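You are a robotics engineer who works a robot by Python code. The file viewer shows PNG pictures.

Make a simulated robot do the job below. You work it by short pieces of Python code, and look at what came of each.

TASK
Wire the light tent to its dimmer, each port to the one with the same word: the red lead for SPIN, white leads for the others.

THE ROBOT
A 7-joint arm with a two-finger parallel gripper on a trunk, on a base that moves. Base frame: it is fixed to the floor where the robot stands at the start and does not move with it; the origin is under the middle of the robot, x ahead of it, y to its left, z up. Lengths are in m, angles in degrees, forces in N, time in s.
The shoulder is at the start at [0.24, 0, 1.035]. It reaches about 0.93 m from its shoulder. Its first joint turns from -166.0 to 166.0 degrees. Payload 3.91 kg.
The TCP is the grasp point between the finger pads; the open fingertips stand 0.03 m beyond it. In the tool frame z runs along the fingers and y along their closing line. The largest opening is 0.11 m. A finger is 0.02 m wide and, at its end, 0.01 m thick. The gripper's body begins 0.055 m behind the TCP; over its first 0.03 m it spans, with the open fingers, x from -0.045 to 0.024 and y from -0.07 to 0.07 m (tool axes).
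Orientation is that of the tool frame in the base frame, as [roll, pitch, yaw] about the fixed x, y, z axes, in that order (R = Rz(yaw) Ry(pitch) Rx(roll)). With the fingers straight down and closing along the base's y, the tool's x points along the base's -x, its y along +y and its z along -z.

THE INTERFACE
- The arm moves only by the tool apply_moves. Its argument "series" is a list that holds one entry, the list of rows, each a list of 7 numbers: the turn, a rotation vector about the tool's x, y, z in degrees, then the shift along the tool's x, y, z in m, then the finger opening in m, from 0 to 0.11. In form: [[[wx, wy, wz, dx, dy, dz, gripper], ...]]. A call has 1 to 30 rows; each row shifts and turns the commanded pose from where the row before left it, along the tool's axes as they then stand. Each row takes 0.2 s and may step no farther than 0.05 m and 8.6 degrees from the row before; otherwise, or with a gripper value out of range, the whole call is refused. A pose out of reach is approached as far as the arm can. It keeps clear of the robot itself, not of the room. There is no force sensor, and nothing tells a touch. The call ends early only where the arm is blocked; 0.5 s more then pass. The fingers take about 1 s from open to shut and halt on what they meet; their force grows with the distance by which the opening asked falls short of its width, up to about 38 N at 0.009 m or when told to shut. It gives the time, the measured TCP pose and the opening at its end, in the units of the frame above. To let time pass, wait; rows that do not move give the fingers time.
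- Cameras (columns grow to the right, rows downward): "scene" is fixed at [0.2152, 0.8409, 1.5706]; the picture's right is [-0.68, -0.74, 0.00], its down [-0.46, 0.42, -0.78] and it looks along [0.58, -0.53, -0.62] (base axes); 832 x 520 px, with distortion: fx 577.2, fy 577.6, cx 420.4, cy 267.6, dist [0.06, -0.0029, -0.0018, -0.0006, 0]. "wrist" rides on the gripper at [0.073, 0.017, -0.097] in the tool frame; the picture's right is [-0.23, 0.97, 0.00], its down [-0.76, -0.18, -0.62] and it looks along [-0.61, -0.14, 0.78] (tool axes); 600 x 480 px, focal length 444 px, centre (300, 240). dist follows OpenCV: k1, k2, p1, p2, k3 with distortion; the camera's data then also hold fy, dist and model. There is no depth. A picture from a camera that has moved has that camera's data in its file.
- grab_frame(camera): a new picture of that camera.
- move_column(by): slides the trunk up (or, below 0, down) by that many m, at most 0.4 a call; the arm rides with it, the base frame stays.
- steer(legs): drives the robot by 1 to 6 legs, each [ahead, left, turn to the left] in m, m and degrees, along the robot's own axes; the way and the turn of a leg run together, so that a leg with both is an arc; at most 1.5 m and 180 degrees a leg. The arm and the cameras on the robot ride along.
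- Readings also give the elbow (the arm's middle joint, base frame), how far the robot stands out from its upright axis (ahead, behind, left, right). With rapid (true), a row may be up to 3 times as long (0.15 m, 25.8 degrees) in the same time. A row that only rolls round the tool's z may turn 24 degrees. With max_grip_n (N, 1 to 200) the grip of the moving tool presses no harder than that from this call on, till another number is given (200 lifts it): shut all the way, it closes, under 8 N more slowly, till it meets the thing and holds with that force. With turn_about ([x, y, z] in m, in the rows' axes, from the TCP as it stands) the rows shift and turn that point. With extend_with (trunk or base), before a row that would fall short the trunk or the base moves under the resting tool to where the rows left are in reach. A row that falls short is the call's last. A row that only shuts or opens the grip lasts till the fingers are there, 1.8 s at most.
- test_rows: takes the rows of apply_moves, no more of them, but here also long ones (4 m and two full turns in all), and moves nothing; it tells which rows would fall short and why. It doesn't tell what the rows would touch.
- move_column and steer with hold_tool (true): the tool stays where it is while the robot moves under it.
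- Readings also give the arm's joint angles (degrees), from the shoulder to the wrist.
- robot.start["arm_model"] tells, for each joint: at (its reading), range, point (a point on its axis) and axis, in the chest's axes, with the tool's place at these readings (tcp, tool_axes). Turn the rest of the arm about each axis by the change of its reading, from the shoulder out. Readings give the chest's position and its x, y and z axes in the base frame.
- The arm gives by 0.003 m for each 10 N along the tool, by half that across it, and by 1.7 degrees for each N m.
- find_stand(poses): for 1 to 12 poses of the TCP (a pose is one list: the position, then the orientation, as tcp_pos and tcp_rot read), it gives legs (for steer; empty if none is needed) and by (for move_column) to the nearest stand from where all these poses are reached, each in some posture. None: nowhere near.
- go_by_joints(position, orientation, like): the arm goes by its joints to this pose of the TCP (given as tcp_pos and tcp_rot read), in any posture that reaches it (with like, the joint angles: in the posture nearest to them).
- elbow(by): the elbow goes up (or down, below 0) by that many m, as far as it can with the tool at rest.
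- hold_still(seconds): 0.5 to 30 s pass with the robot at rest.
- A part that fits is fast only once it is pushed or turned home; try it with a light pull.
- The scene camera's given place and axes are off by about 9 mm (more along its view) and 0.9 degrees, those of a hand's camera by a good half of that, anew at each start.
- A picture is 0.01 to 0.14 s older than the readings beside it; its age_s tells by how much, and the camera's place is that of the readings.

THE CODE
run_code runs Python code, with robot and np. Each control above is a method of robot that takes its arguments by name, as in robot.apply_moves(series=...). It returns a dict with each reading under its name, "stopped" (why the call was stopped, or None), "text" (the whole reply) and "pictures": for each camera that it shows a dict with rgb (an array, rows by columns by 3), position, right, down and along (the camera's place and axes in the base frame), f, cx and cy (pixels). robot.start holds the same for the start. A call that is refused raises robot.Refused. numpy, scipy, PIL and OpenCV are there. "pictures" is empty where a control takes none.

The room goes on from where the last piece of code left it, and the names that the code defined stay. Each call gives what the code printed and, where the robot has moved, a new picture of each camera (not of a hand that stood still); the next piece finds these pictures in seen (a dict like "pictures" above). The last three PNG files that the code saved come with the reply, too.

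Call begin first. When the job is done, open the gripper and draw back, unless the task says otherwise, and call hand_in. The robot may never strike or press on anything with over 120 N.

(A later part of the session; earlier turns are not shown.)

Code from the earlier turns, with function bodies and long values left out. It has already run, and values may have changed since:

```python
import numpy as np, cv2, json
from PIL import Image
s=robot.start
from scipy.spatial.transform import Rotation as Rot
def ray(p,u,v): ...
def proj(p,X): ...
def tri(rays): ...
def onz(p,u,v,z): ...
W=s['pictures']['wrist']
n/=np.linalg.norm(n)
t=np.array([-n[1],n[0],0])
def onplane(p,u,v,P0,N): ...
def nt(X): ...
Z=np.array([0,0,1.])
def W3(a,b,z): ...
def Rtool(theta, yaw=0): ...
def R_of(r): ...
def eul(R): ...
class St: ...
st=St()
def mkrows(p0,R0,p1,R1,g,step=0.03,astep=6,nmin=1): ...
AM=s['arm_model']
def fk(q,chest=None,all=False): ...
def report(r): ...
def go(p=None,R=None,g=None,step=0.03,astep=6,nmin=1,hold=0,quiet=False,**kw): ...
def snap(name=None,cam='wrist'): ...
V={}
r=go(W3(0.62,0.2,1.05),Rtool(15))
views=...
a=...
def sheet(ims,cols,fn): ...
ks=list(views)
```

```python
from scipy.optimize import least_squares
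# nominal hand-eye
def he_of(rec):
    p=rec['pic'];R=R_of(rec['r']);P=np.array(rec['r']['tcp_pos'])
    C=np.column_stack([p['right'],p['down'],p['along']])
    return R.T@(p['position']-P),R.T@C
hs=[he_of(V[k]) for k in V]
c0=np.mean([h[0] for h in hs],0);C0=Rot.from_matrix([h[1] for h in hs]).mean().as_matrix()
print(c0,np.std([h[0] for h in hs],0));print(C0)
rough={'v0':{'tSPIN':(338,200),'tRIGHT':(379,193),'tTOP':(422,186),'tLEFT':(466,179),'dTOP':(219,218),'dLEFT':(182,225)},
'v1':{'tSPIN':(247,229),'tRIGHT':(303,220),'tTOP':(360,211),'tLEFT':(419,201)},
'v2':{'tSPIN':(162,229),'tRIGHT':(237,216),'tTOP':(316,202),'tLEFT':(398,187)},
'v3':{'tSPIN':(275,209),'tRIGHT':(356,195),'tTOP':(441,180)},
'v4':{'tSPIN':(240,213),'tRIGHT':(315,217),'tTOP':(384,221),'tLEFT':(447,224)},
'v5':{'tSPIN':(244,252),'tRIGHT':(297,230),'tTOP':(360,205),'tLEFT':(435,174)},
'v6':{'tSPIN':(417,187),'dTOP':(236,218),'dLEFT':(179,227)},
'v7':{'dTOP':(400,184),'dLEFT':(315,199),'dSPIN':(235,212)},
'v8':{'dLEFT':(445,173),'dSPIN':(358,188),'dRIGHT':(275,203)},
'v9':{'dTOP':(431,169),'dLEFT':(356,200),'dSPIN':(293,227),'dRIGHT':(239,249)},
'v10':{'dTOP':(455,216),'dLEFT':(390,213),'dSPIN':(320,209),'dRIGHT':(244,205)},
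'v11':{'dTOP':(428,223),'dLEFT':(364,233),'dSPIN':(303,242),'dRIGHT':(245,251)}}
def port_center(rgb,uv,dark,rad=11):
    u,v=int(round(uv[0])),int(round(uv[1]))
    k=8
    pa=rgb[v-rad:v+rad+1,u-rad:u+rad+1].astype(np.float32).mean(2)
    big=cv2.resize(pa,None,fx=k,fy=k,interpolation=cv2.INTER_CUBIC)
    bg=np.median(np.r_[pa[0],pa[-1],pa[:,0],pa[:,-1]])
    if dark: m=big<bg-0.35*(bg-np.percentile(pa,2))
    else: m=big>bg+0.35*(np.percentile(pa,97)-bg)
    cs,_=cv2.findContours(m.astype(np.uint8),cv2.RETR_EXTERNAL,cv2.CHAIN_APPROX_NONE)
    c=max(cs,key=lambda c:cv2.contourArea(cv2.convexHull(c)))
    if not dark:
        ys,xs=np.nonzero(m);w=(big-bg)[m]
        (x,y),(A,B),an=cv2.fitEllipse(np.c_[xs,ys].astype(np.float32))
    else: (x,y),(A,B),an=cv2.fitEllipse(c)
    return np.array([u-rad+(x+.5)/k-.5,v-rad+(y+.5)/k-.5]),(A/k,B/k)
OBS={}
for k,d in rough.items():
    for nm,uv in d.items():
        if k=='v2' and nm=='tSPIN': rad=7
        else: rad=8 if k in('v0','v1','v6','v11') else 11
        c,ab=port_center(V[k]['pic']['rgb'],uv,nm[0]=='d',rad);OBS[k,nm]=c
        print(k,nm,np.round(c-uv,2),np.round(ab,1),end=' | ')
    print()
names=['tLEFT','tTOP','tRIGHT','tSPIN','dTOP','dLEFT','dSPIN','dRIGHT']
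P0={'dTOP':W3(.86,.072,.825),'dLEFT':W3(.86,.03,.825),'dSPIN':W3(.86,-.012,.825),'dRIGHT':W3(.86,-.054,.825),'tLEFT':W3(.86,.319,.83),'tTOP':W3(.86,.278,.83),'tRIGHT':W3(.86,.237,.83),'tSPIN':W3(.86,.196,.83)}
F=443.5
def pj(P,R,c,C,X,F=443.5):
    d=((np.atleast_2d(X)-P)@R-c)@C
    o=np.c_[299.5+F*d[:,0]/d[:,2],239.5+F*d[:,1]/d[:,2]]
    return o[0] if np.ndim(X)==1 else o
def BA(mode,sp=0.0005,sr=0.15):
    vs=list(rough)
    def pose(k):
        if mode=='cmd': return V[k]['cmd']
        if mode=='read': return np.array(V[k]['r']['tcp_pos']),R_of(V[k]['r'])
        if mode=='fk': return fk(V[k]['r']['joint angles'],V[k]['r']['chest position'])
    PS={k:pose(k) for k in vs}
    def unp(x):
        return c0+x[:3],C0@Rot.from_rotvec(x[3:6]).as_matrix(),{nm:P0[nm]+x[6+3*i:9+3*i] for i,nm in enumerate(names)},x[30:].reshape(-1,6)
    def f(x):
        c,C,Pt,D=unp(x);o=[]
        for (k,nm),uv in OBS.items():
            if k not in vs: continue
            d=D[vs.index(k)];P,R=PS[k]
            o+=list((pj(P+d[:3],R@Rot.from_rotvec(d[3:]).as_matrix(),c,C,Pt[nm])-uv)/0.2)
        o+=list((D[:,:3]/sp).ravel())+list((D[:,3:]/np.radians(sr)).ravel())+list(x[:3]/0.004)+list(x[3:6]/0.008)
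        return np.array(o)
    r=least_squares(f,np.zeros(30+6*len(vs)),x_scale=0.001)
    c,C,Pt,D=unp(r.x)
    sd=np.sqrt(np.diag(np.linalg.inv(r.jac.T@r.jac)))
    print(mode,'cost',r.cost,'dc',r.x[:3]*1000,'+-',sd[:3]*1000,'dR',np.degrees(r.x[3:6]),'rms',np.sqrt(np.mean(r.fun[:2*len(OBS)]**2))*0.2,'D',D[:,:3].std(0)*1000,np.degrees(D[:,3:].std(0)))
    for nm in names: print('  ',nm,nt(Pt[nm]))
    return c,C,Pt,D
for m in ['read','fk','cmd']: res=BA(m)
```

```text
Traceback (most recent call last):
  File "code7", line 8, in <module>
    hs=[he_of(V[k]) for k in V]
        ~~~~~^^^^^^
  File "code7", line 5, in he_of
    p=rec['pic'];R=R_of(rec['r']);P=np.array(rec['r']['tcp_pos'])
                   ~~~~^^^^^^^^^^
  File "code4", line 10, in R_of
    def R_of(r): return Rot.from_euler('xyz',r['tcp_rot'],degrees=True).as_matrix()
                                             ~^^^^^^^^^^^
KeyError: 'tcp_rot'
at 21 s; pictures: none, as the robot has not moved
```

```python
C_=np.column_stack([W['right'],W['down'],W['along']]);R_=R_of(s)
c0=R_.T@(W['position']-np.array(s['tcp_pos']));C0=Rot.from_matrix(R_.T@C_).as_matrix()
print(c0);print(C0)
def readpose(p):
    C=Rot.from_matrix(np.column_stack([p['right'],p['down'],p['along']])).as_matrix()
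    R=C@C0.T;return p['position']-R@c0,R
for k in V:
    P,R=readpose(V[k]['pic']);print(k,nt(P-V[k]['cmd'][0])*1000,np.degrees(Rot.from_matrix(V[k]['cmd'][1].T@R).as_rotvec()))
rough={'v0':{'tSPIN':(338,200),'tRIGHT':(379,193),'tTOP':(422,186),'tLEFT':(466,179),'dTOP':(219,218),'dLEFT':(182,225)},
'v1':{'tSPIN':(247,229),'tRIGHT':(303,220),'tTOP':(360,211),'tLEFT':(419,201)},
'v2':{'tRIGHT':(237,216),'tTOP':(316,202),'tLEFT':(398,187)},
'v3':{'tSPIN':(275,209),'tRIGHT':(356,195),'tTOP':(441,180)},
'v4':{'tSPIN':(240,213),'tRIGHT':(315,217),'tTOP':(384,221),'tLEFT':(447,224)},
'v5':{'tSPIN':(244,252),'tRIGHT':(297,230),'tTOP':(360,205),'tLEFT':(435,174)},
'v6':{'tSPIN':(417,187),'dTOP':(236,218),'dLEFT':(179,227)},
'v7':{'dTOP':(400,184),'dLEFT':(315,199),'dSPIN':(235,212)},
'v8':{'dLEFT':(445,173),'dSPIN':(358,188),'dRIGHT':(275,203)},
'v9':{'dTOP':(431,169),'dLEFT':(356,200),'dSPIN':(293,227),'dRIGHT':(239,249)},
'v10':{'dTOP':(455,216),'dLEFT':(390,213),'dSPIN':(320,209),'dRIGHT':(244,205)},
'v11':{'dTOP':(428,223),'dLEFT':(364,233),'dSPIN':(303,242),'dRIGHT':(245,251)}}
def port_center(rgb,uv,dark,rad=11):
    u,v=int(round(uv[0])),int(round(uv[1]))
    k=8
    pa=rgb[v-rad:v+rad+1,u-rad:u+rad+1].astype(np.float32).mean(2)
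    big=cv2.resize(pa,None,fx=k,fy=k,interpolation=cv2.INTER_CUBIC)
    bg=np.median(np.r_[pa[0],pa[-1],pa[:,0],pa[:,-1]])
    if dark: m=big<bg-0.35*(bg-np.percentile(pa,2))
    else: m=big>bg+0.35*(np.percentile(pa,97)-bg)
    cs,_=cv2.findContours(m.astype(np.uint8),cv2.RETR_EXTERNAL,cv2.CHAIN_APPROX_NONE)
    c=max(cs,key=lambda c:cv2.contourArea(cv2.convexHull(c)))
    if not dark:
        ys,xs=np.nonzero(m)
        (x,y),(A,B),an=cv2.fitEllipse(np.c_[xs,ys].astype(np.float32))
    else: (x,y),(A,B),an=cv2.fitEllipse(c)
    return np.array([u-rad+(x+.5)/k-.5,v-rad+(y+.5)/k-.5]),(A/k,B/k)
OBS={}
for k,d in rough.items():
    for nm,uv in d.items():
        rad=8 if k in('v0','v1','v6','v11') else 11
        c,ab=port_center(V[k]['pic']['rgb'],uv,nm[0]=='d',rad);OBS[k,nm]=c
        print(k,nm,np.round(c-uv,2),np.round(ab,1),end=' | ')
    print()
names=['tLEFT','tTOP','tRIGHT','tSPIN','dTOP','dLEFT','dSPIN','dRIGHT']
P0={'dTOP':W3(.86,.072,.825),'dLEFT':W3(.86,.03,.825),'dSPIN':W3(.86,-.012,.825),'dRIGHT':W3(.86,-.054,.825),'tLEFT':W3(.86,.319,.83),'tTOP':W3(.86,.278,.83),'tRIGHT':W3(.86,.237,.83),'tSPIN':W3(.86,.196,.83)}
F=443.5
def pj(P,R,c,C,X,F=443.5):
    d=((np.atleast_2d(X)-P)@R-c)@C
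    o=np.c_[299.5+F*d[:,0]/d[:,2],239.5+F*d[:,1]/d[:,2]]
    return o[0] if np.ndim(X)==1 else o
def BA(mode,sp=0.0005,sr=0.15):
    vs=list(rough)
    def pose(k):
        if mode=='cmd': return V[k]['cmd']
        if mode=='read': return readpose(V[k]['pic'])
    PS={k:pose(k) for k in vs}
    def unp(x):
        return c0+x[:3],C0@Rot.from_rotvec(x[3:6]).as_matrix(),{nm:P0[nm]+x[6+3*i:9+3*i] for i,nm in enumerate(names)},x[30:].reshape(-1,6)
    def f(x):
        c,C,Pt,D=unp(x);o=[]
        for (k,nm),uv in OBS.items():
            if k not in vs: continue
            d=D[vs.index(k)];P,R=PS[k]
            o+=list((pj(P+d[:3],R@Rot.from_rotvec(d[3:]).as_matrix(),c,C,Pt[nm])-uv)/0.2)
        o+=list((D[:,:3]/sp).ravel())+list((D[:,3:]/np.radians(sr)).ravel())+list(x[:3]/0.004)+list(x[3:6]/0.008)
        return np.array(o)
    r=least_squares(f,np.zeros(30+6*len(vs)),x_scale=0.001)
    c,C,Pt,D=unp(r.x)
    sd=np.sqrt(np.diag(np.linalg.inv(r.jac.T@r.jac)))
    print(mode,'cost',r.cost,'dc',r.x[:3]*1000,'+-',sd[:3]*1000,'dR',np.degrees(r.x[3:6]),'rms',np.sqrt(np.mean(r.fun[:2*len(OBS)]**2))*0.2,'D',D[:,:3].std(0)*1000,np.degrees(D[:,3:].std(0)))
    for nm in names: print('  ',nm,nt(Pt[nm]))
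    return c,C,Pt,D
for m in ['read','cmd']: res=BA(m)
```

```text
[ 0.0736  0.0176 -0.0975]
[[-0.2288 -0.7615 -0.6065]
 [ 0.9735 -0.178  -0.1437]
 [ 0.0014 -0.6233  0.782 ]]
v0 [-0.6347 -0.2342 -0.4368] [ 0.032   0.1422 -0.2706]
v1 [ 0.4424  0.8257 -2.5276] [ 0.189   0.135  -0.0591]
v2 [ 0.0112  0.3009 -1.1752] [-0.2707  0.0788  0.0772]
v3 [-0.3298  1.8567 -2.4162] [-0.4922  0.0806 -0.0477]
v4 [-0.5534  1.2184 -1.5882] [-0.2295 -0.0936 -0.4575]
v5 [ 0.1107  0.9278 -1.4411] [-0.0713  0.0552 -0.3341]
v6 [-0.7367  1.3478 -0.2597] [-0.0665 -0.0804 -0.2465]
v7 [-1.6937  0.1741 -2.1459] [-0.0191  0.077  -0.3145]
v8 [ 0.5219 -0.5246 -1.376 ] [-0.0157  0.0363 -0.2428]
v9 [-0.6066 -0.3363 -2.0389] [-0.1561 -0.245  -0.0187]
v10 [ 0.7302  1.5676 -2.8098] [ 0.0195 -0.2896  0.0082]
v11 [-0.787   0.389  -2.8894] [ 0.1669 -0.1235 -0.0331]
v0 tSPIN [-0.09 -0.57] [4.8 6.2] | v0 tRIGHT [ 0.42 -0.26] [6.2 7.9] | v0 tTOP [-0.16 -0.11] [6.3 8.2] | v0 tLEFT [-0.69 -0.17] [6.3 8.5] | v0 dTOP [0.28 0.67] [4.7 6.9] | v0 dLEFT [-0.5  -0.22] [4.6 6.9] | 
v1 tSPIN [0.22 0.24] [6.5 7.9] | v1 tRIGHT [-0.52  0.27] [ 8.8 10.8] | v1 tTOP [-0.36 -0.  ] [ 8.9 11.1] | v1 tLEFT [-0.25  0.36] [ 9.2 11.4] | 
v2 tRIGHT [ 0.37 -0.25] [12.9 14.9] | v2 tTOP [ 0.07 -0.13] [13.5 15.1] | v2 tLEFT [0.38 0.39] [13.7 15.8] | 
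v3 tSPIN [-0.38  0.4 ] [ 9.9 11.3] | v3 tRIGHT [-0.27 -0.04] [13.8 15.6] | v3 tTOP [-0.36 -0.17] [13.9 16.4] | 
v4 tSPIN [-0.03  0.21] [ 9.2 11.1] | v4 tRIGHT [0.06 0.2 ] [11.4 13.9] | v4 tTOP [-0.33 -0.19] [10.5 13.4] | v4 tLEFT [-0.38  0.14] [ 9.5 13. ] | 
v5 tSPIN [-0.48  0.5 ] [6.7 9.3] | v5 tRIGHT [0.26 0.58] [ 9.9 13.2] | v5 tTOP [ 0.09 -0.05] [11.4 14.4] | v5 tLEFT [-0.42  0.57] [12.9 16.5] | 
v6 tSPIN [-0.04  0.33] [7.8 9. ] | v6 dTOP [-0.41 -0.04] [ 8.7 10.1] | v6 dLEFT [-0.01  0.51] [ 8.4 10.1] | 
v7 dTOP [-0.5   0.42] [12.8 14.8] | v7 dLEFT [ 0.24 -0.23] [12.4 14.1] | v7 dSPIN [-0.16  0.51] [ 8.3 10. ] | 
v8 dLEFT [0.18 0.32] [12.9 15.6] | v8 dSPIN [-0.2  0.3] [ 8.9 10.5] | v8 dRIGHT [-0.39 -0.35] [12.2 14.2] | 
v9 dTOP [ 0.33 -0.36] [11.8 15.3] | v9 dLEFT [0.03 0.23] [10.4 13.4] | v9 dSPIN [-0.34 -0.24] [6.4 8.7] | v9 dRIGHT [-0.17  0.41] [ 7.7 11.4] | 
v10 dTOP [-0.4   0.48] [ 8.6 12.2] | v10 dLEFT [ 0.28 -0.08] [ 9.6 12.6] | v10 dSPIN [ 0.17 -0.03] [7.4 9.3] | v10 dRIGHT [-0.56 -0.25] [11.5 14.1] | 
v11 dTOP [-0.6   0.41] [ 6.6 11.2] | v11 dLEFT [ 0.16 -0.05] [ 6.5 10.7] | v11 dSPIN [0.21 0.1 ] [4.4 7.5] | v11 dRIGHT [-0.42 -0.07] [ 6.1 10.5] | 
read cost 12.053721589867257 dc [ 0.5611 -1.6454  1.2549] +- [1.0379 1.1941 1.3002] dR [-0.4221 -0.0061 -0.3938] rms 0.03410831161881172 D [0.2714 0.3284 0.3133] [0.0607 0.068  0.0572]
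   tLEFT [0.8531 0.3165 0.8392]
   tTOP [0.8523 0.2764 0.839 ]
   tRIGHT [0.8514 0.2363 0.8389]
   tSPIN [0.8506 0.1962 0.8388]
   dTOP [0.8469 0.076  0.8389]
   dLEFT [0.8459 0.036  0.8389]
   dSPIN [ 0.8449 -0.0039  0.8389]
   dRIGHT [ 0.8439 -0.0437  0.8388]
cmd cost 21.986473716435565 dc [-1.1342 -1.0454  2.2651] +- [1.0337 1.1952 1.2957] dR [-0.5279 -0.1225 -0.5366] rms 0.048382040847326696 D [0.2759 0.4408 0.398 ] [0.0867 0.1088 0.0923]
   tLEFT [0.8558 0.315  0.8407]
   tTOP [0.8545 0.2749 0.8409]
   tRIGHT [0.8533 0.2349 0.8411]
   tSPIN [0.852  0.1949 0.8412]
   dTOP [0.8483 0.0754 0.8414]
   dLEFT [0.8474 0.0357 0.8413]
   dSPIN [ 0.8465 -0.0041  0.8411]
   dRIGHT [ 0.8457 -0.044   0.841 ]
at 21 s; pictures: none, as the robot has not moved
```

```python
cH,CH,PORT,D=BA('read')
I3=np.eye(3)
def pjt(X): return pj(np.zeros(3),I3,cH,CH,np.array(X,float))
for y in (0.055,-0.055):
    for x in (0.01,-0.01): print(x,y,pjt([x,y,0.03]))
go(W3(0.72,0.0,0.95),Rtool(0),hold=1)
ims=[]
for g in (0.11,0.06,0.03,0.012,0.0):
    r=go(g=g,hold=3);a=snap('g%g'%g);a['g']=r['grip_width'];ims.append(a['pic']['rgb'])
sheet(ims,3,'a.png')
def crop(im,u0,v0,u1,v1,k): return cv2.resize(im[v0:v1,u0:u1],None,fx=k,fy=k,interpolation=cv2.INTER_CUBIC)
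sheet([crop(ims[0],100,160,200,260,6),crop(ims[0],450,90,550,190,6),crop(ims[2],230,130,330,230,6),crop(ims[2],310,110,410,210,6)],2,'b.png')
sheet([crop(ims[3],240,110,400,330,5),crop(ims[4],240,110,400,330,5)],2,'c.png')
```

```text
read cost 12.053721589867257 dc [ 0.5611 -1.6454  1.2549] +- [1.0379 1.1941 1.3002] dR [-0.4221 -0.0061 -0.3938] rms 0.03410831161881172 D [0.2714 0.3284 0.3133] [0.0607 0.068  0.0572]
   tLEFT [0.8531 0.3165 0.8392]
   tTOP [0.8523 0.2764 0.839 ]
   tRIGHT [0.8514 0.2363 0.8389]
   tSPIN [0.8506 0.1962 0.8388]
   dTOP [0.8469 0.076  0.8389]
   dLEFT [0.8459 0.036  0.8389]
   dSPIN [ 0.8449 -0.0039  0.8389]
   dRIGHT [ 0.8439 -0.0437  0.8388]
0.01 0.055 [478.379  113.6394]
-0.01 0.055 [476.9465 171.0665]
0.01 -0.055 [137.1367 183.4753]
-0.01 -0.055 [161.9638 229.828 ]
t=21.5 ntz [ 0.7172 -0.0013  0.9492] err(mm,ntz) [-2.8 -1.3 -0.8] rot [ 0.2  -0.1  -0.17] g 0.1101 q [34.6, 107.0, -85.7, 103.7, -72.8, 90.0, -123.2] chest 1.0365 
t=22.4 ntz [ 0.7176 -0.001   0.9496] err(mm,ntz) [-2.4 -1.  -0.4] rot [ 0.2  -0.   -0.17] g 0.1101 q [34.5, 107.0, -85.7, 103.5, -72.7, 90.1, -123.2] chest 1.0365 
t=24.0 ntz [ 0.7176 -0.001   0.9497] err(mm,ntz) [-2.4 -1.  -0.3] rot [-0.    0.   -0.07] g 0.0598 q [34.6, 106.9, -85.7, 103.5, -72.6, 90.2, -123.3] chest 1.0365 
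t=25.4 ntz [ 0.7176 -0.0009  0.9497] err(mm,ntz) [-2.4 -0.9 -0.3] rot [-0.    0.   -0.07] g 0.0298 q [34.6, 106.9, -85.7, 103.5, -72.6, 90.2, -123.3] chest 1.0365 
t=26.8 ntz [ 0.7176 -0.001   0.9497] err(mm,ntz) [-2.4 -1.  -0.3] rot [-0.    0.   -0.07] g 0.0116 q [34.6, 106.9, -85.7, 103.5, -72.6, 90.2, -123.3] chest 1.0365 
t=28.2 ntz [ 0.7176 -0.0009  0.9497] err(mm,ntz) [-2.4 -0.9 -0.3] rot [-0.    0.   -0.07] g 0.0 q [34.6, 106.9, -85.7, 103.5, -72.6, 90.2, -123.3] chest 1.0365
at 28 s; pictures: scene, wrist, a.png, b.png, c.png
```

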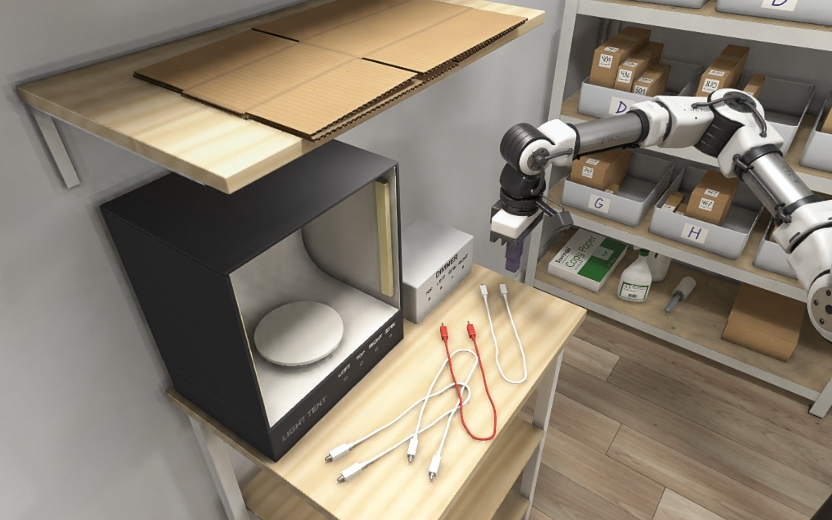

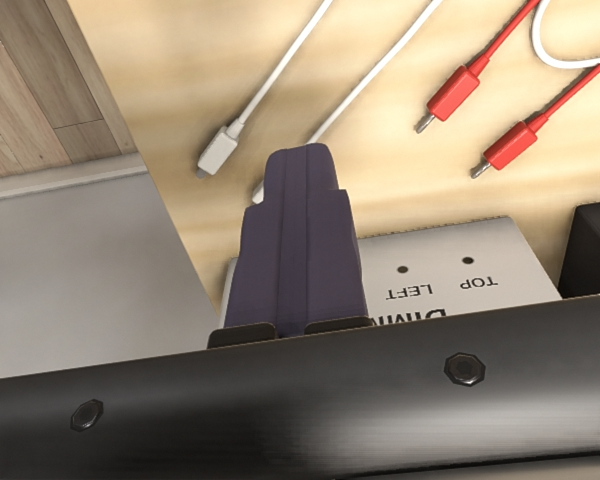

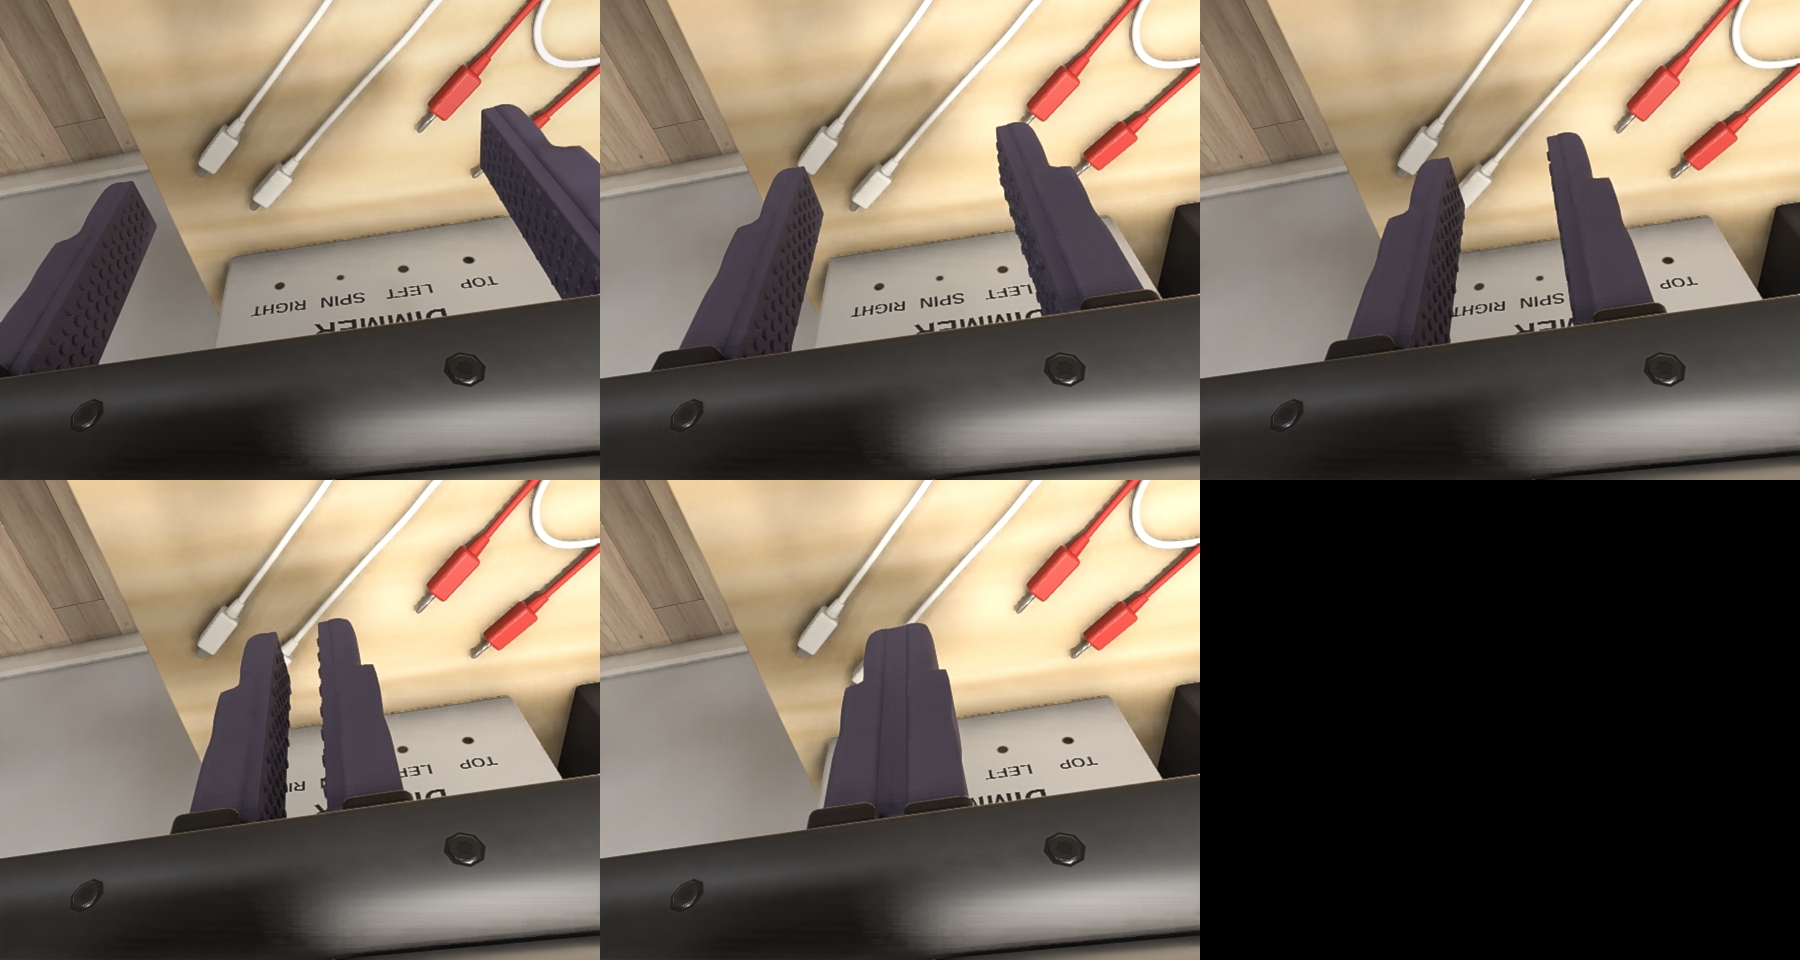

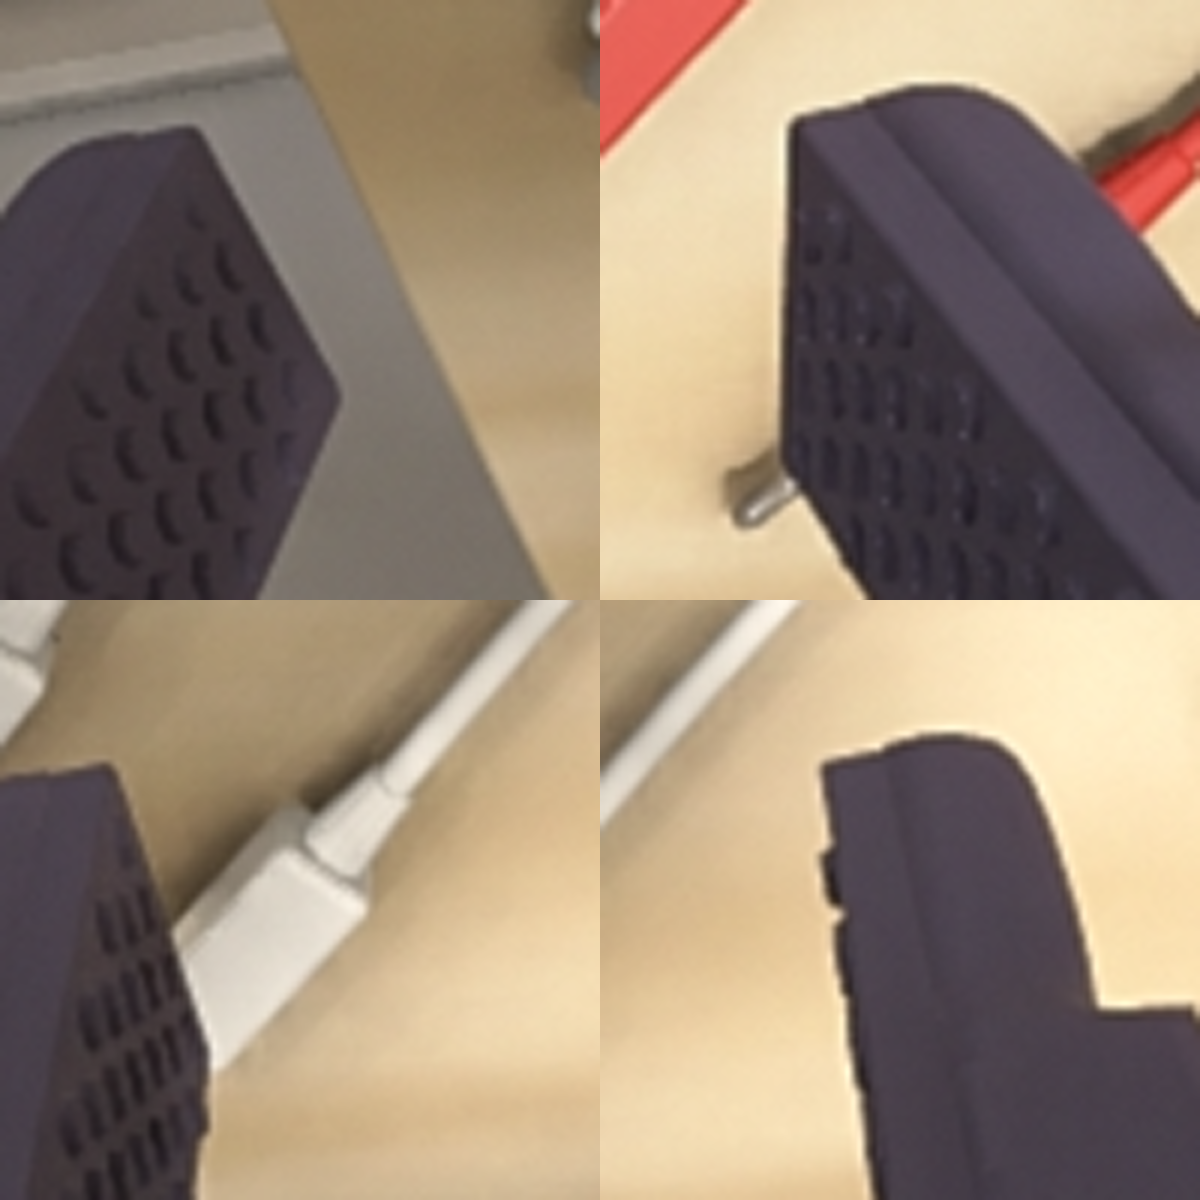

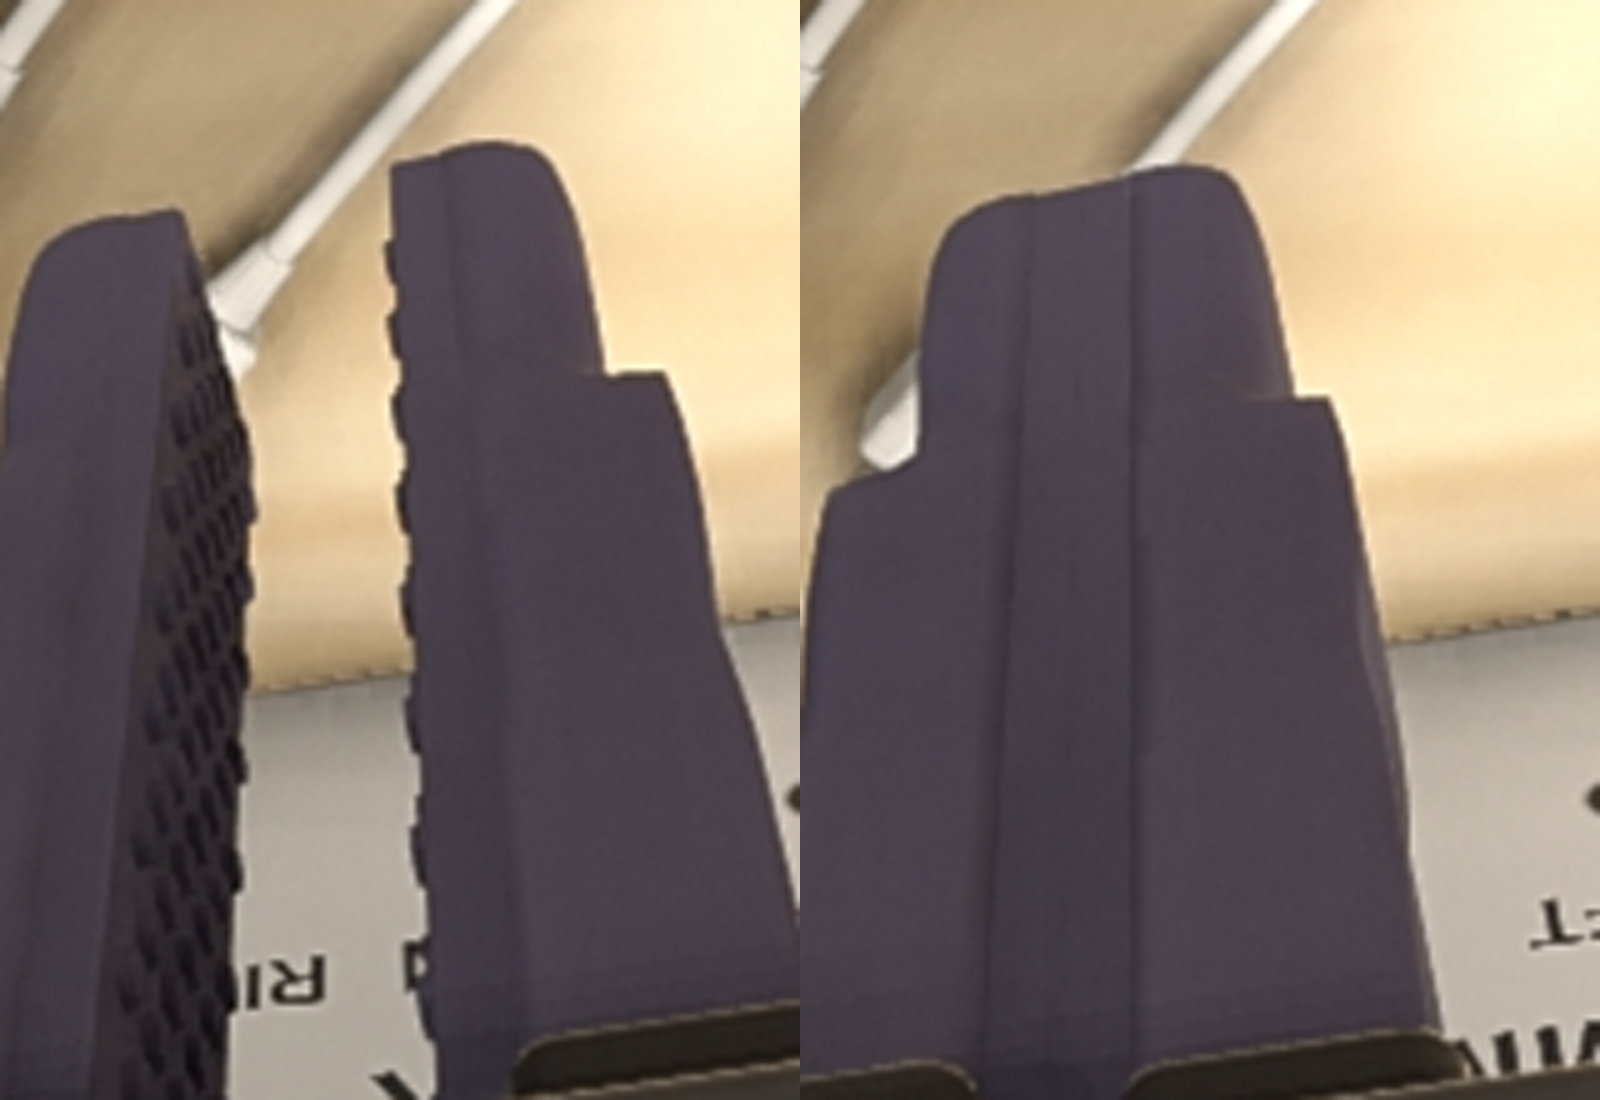

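```python
FO=[(0.1101,-1,1,(132.5,180.5)),(0.1101,-1,-1,(156.7,225.8)),(0.1101,1,1,(481.2,109.5)),(0.1101,1,-1,(479.5,166.5)),
(0.0298,-1,1,(248.3,156.7)),(0.0298,1,1,(346.2,137.3)),(0.0117,-1,1,(275.5,151.3)),(0.0117,1,1,(317.7,142.1))]
def BA2(zs=0.002):
    vs=list(rough)
    PS={k:readpose(V[k]['pic']) for k in vs}
    def unp(x):
        return c0+x[:3],C0@Rot.from_rotvec(x[3:6]).as_matrix(),{nm:P0[nm]+x[6+3*i:9+3*i] for i,nm in enumerate(names)},x[33:].reshape(-1,6)
    def f(x):
        c,C,Pt,D=unp(x);o=[]
        for (k,nm),uv in OBS.items():
            d=D[vs.index(k)];P,R=PS[k]
            o+=list((pj(P+d[:3],R@Rot.from_rotvec(d[3:]).as_matrix(),c,C,Pt[nm])-uv)/0.1)
        for g,sy,sx,uv in FO:
            o+=list((pj(np.zeros(3),I3,c,C,np.array([sx*(0.01+x[30]),sy*(g/2+x[31]),0.03+x[32]]))-uv)/0.4)
        o+=[x[30]/0.0005,x[31]/0.0005,x[32]/zs]
        o+=list((D[:,:3]/0.0005).ravel())+list((D[:,3:]/np.radians(0.1)).ravel())+list(x[:3]/0.004)+list(x[3:6]/0.008)
        return np.array(o)
    r=least_squares(f,np.zeros(33+6*len(vs)),x_scale=0.001)
    c,C,Pt,D=unp(r.x)
    sd=np.sqrt(np.diag(np.linalg.inv(r.jac.T@r.jac)))
    m=2*len(OBS)
    print('cost',r.cost,'dc',r.x[:3]*1000,'+-',sd[:3]*1000,'dR',np.degrees(r.x[3:6]),'finger',r.x[30:33]*1000,sd[30:33]*1000,'fres',r.fun[m:m+16]*.4)
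    for nm in names: print('  ',nm,nt(Pt[nm]))
    return c,C,Pt,D
BA2(0.0003)
cH,CH,PORT,D=BA2(0.002)
d=PORT['tLEFT']-PORT['dRIGHT'];print(np.degrees(np.arctan2(-d[0],d[1])))
for a,b in [('tLEFT','tSPIN'),('dTOP','dRIGHT')]:
    d=PORT[a]-PORT[b];print(np.degrees(np.arctan2(-d[0],d[1])),np.linalg.norm(d))
```

```text
cost 25.020939890046733 dc [-0.8646 -1.2198  1.0409] +- [0.2673 0.2655 0.3914] dR [-0.454  -0.0628 -0.5168] finger [-0.2412  0.9225 -0.0676] [0.063  0.0758 0.2875] fres [-0.0989 -0.0333  0.3325  0.3221 -0.1495 -0.1204 -0.1483 -0.2967 -0.1257  0.1613  0.2186 -0.47    0.1087 -0.0323 -0.0491  0.5956]
   tLEFT [0.8537 0.3163 0.84  ]
   tTOP [0.8528 0.2764 0.84  ]
   tRIGHT [0.852  0.2363 0.8399]
   tSPIN [0.8511 0.1963 0.8399]
   dTOP [0.848  0.0762 0.8399]
   dLEFT [0.847  0.0363 0.84  ]
   dSPIN [ 0.8459 -0.0035  0.8401]
   dRIGHT [ 0.845  -0.0433  0.8401]
cost 24.77779209923218 dc [-0.9249 -1.2278  0.4753] +- [0.2807 0.2655 0.8999] dR [-0.4391 -0.0642 -0.52  ] finger [-0.2458  0.9104 -0.6617] [0.0633 0.0777 0.8986] fres [-0.1241 -0.0324  0.3015  0.3275 -0.1233 -0.1214 -0.1209 -0.2948 -0.1077  0.1564  0.1971 -0.4645  0.1373 -0.0388 -0.0805  0.6024]
   tLEFT [0.8535 0.3164 0.8405]
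   tTOP [0.8527 0.2764 0.8404]
   tRIGHT [0.8518 0.2363 0.8404]
   tSPIN [0.8509 0.1963 0.8403]
   dTOP [0.8478 0.0762 0.8404]
   dLEFT [0.8468 0.0363 0.8404]
   dSPIN [ 0.8458 -0.0036  0.8405]
   dRIGHT [ 0.8448 -0.0433  0.8405]
11.44917988761922
11.603467415280925 0.1200656332691599
11.386894492141687 0.11957125935772933
at 28 s; pictures: none, as the robot has not moved
```

```python
cH,CH,PORT,D=BA2(0.0005)
n=np.array([np.cos(np.radians(11.45)),np.sin(np.radians(11.45)),0]);t=np.array([-n[1],n[0],0])
for nm in names: print(nm,nt(PORT[nm]))
def cam(rec):
    P,R=readpose(rec['pic']) if 'pose' not in rec else rec['pose']
    return P,R
def wray(rec,u,v):
    P,R=cam(rec);d=R@CH@np.array([(u-299.5)/F,(v-239.5)/F,1]);return P+R@cH,d/np.linalg.norm(d)
def wz(rec,u,v,z):
    o,d=wray(rec,u,v);return o+d*(z-o[2])/d[2]
def wp(rec,X):
    P,R=cam(rec);return pj(P,R,cH,CH,np.array(X,float))
go(g=0.11)
views={'p1':(0.74,0.08,0.88,0,-45),'p2':(0.72,0.08,0.90,-15,-45),'p3':(0.74,0.07,0.88,0,20),'p4':(0.76,-0.04,0.88,0,-45),'p5':(0.75,-0.04,0.90,-15,-45),'p6':(0.76,-0.06,0.88,0,20)}
for k,(a,b,z,th,yw) in views.items():
    go(W3(a,b,z),Rtool(th,yw),hold=2);snap(k)
sheet([V[k]['pic']['rgb'] for k in views],3,'a.png')
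```

```text
cost 24.981460650184815 dc [-0.8744 -1.2211  0.9491] +- [0.2696 0.2655 0.5099] dR [-0.4516 -0.063  -0.5173] finger [-0.242   0.9206 -0.1641] [0.0631 0.0761 0.4478] fres [-0.103  -0.0332  0.3274  0.323  -0.1453 -0.1206 -0.1439 -0.2964 -0.1228  0.1605  0.2151 -0.4691  0.1133 -0.0334 -0.0542  0.5967]
   tLEFT [0.8536 0.3163 0.8401]
   tTOP [0.8528 0.2764 0.84  ]
   tRIGHT [0.852  0.2363 0.84  ]
   tSPIN [0.8511 0.1963 0.84  ]
   dTOP [0.848  0.0762 0.84  ]
   dLEFT [0.8469 0.0363 0.8401]
   dSPIN [ 0.8459 -0.0035  0.8401]
   dRIGHT [ 0.845  -0.0433  0.8402]
tLEFT [0.8458 0.3368 0.8401]
tTOP [0.8459 0.2968 0.84  ]
tRIGHT [0.846  0.2567 0.84  ]
tSPIN [0.8461 0.2167 0.84  ]
dTOP [0.8459 0.0966 0.84  ]
dLEFT [0.8458 0.0566 0.8401]
dSPIN [0.8457 0.0168 0.8401]
dRIGHT [ 0.8458 -0.023   0.8402]
t=29.6 ntz [0.7174 0.0162 0.9497] err(mm,ntz) [-2.4 -1.1 -0.3] rot [-0.    0.   -0.07] g 0.1093 q [34.6, 106.9, -85.7, 103.5, -72.6, 90.2, -123.3] chest 1.0365 
t=31.8 ntz [0.7375 0.0811 0.8796] err(mm,ntz) [-2.5  1.1 -0.4] rot [0.   0.   0.25] g 0.1093 q [23.6, 105.4, -96.4, 99.0, -75.6, 81.7, -72.8] chest 1.0365 
t=32.8 ntz [0.7185 0.0824 0.8967] err(mm,ntz) [-1.5  2.4 -3.3] rot [-0.24 -0.    0.14] g 0.1093 q [27.4, 100.9, -91.0, 96.8, -64.5, 84.4, -78.3] chest 1.0365 
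t=35.7 ntz [0.7377 0.0703 0.8787] err(mm,ntz) [-2.3  0.3 -1.3] rot [ 0.2   0.2  -0.05] g 0.1093 q [25.4, 99.3, -91.0, 99.4, -80.9, 87.8, -137.8] chest 1.0365 
t=38.4 ntz [ 0.7575 -0.0402  0.8783] err(mm,ntz) [-2.5 -0.2 -1.7] rot [0.1  0.1  0.25] g 0.1093 q [37.0, 102.0, -93.5, 98.2, -78.4, 85.0, -85.9] chest 1.0365 
t=39.5 ntz [ 0.7466 -0.0408  0.9005] err(mm,ntz) [-3.4 -0.8  0.5] rot [-0.24  0.2   0.15] g 0.1093 q [37.9, 98.4, -89.3, 91.4, -66.4, 91.0, -92.6] chest 1.0365 
t=42.4 ntz [ 0.7591 -0.0608  0.8797] err(mm,ntz) [-0.9 -0.8 -0.3] rot [-0.2  -0.    0.05] g 0.1093 q [39.4, 96.6, -88.9, 98.1, -83.2, 90.0, -152.6] chest 1.0365
at 42 s; pictures: scene, wrist, a.png
```

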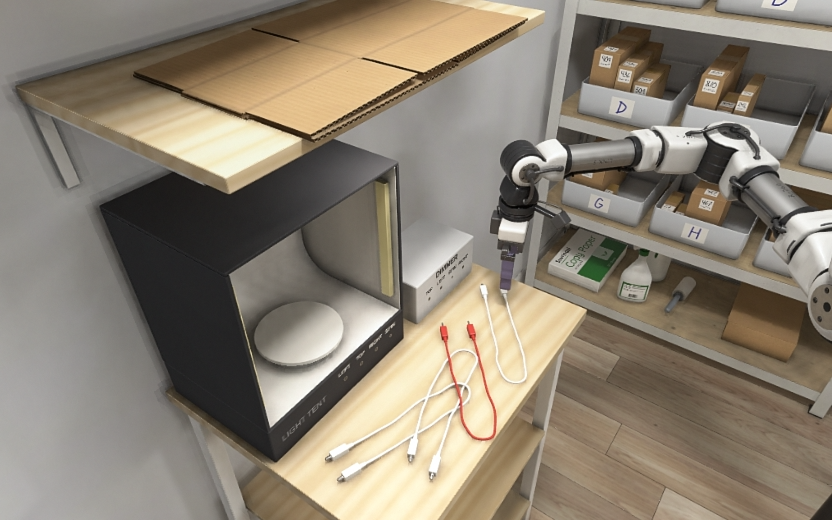

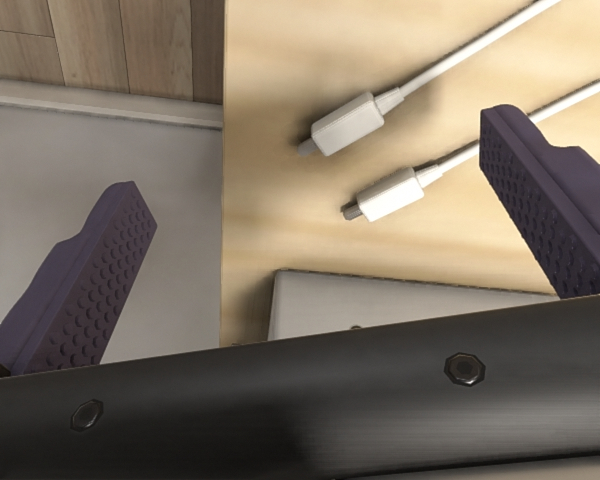

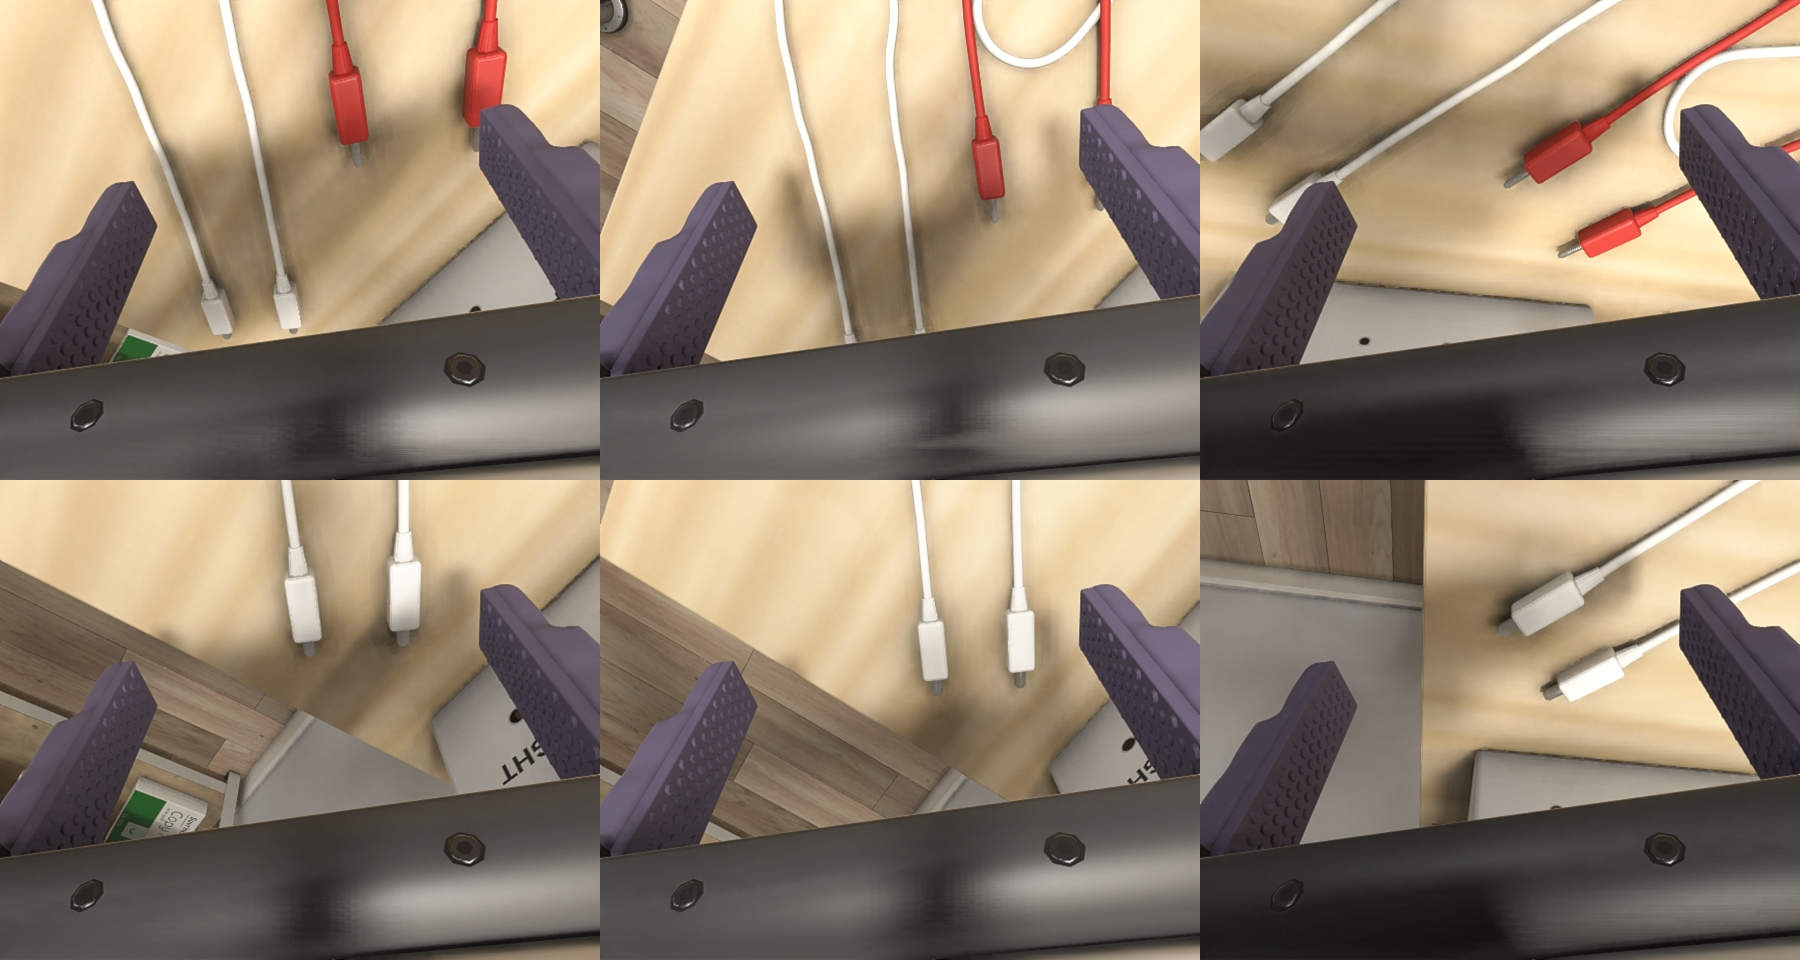

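```python
def cc(k,u,v,h=75,m=4): 
    im=V[k]['pic']['rgb'];M=np.array([[m,0,-(u-h)*m+(m-1)/2],[0,m,-(v-h)*m+(m-1)/2]],float)
    return cv2.warpAffine(im,M,(2*h*m,2*h*m),flags=cv2.INTER_CUBIC)
sheet([cc('p1',350,105),cc('p2',390,165),cc('p3',355,155),cc('p3',410,230),cc('v10',535,45),cc('v7',470,40)],3,'a.png')
sheet([cc('p4',405,110),cc('p5',420,160),cc('p6',395,190),cc('p6',350,125),cc('v10',275,70),cc('v8',255,60)],3,'b.png')
```

```text
at 42 s; pictures: a.png, b.png
```

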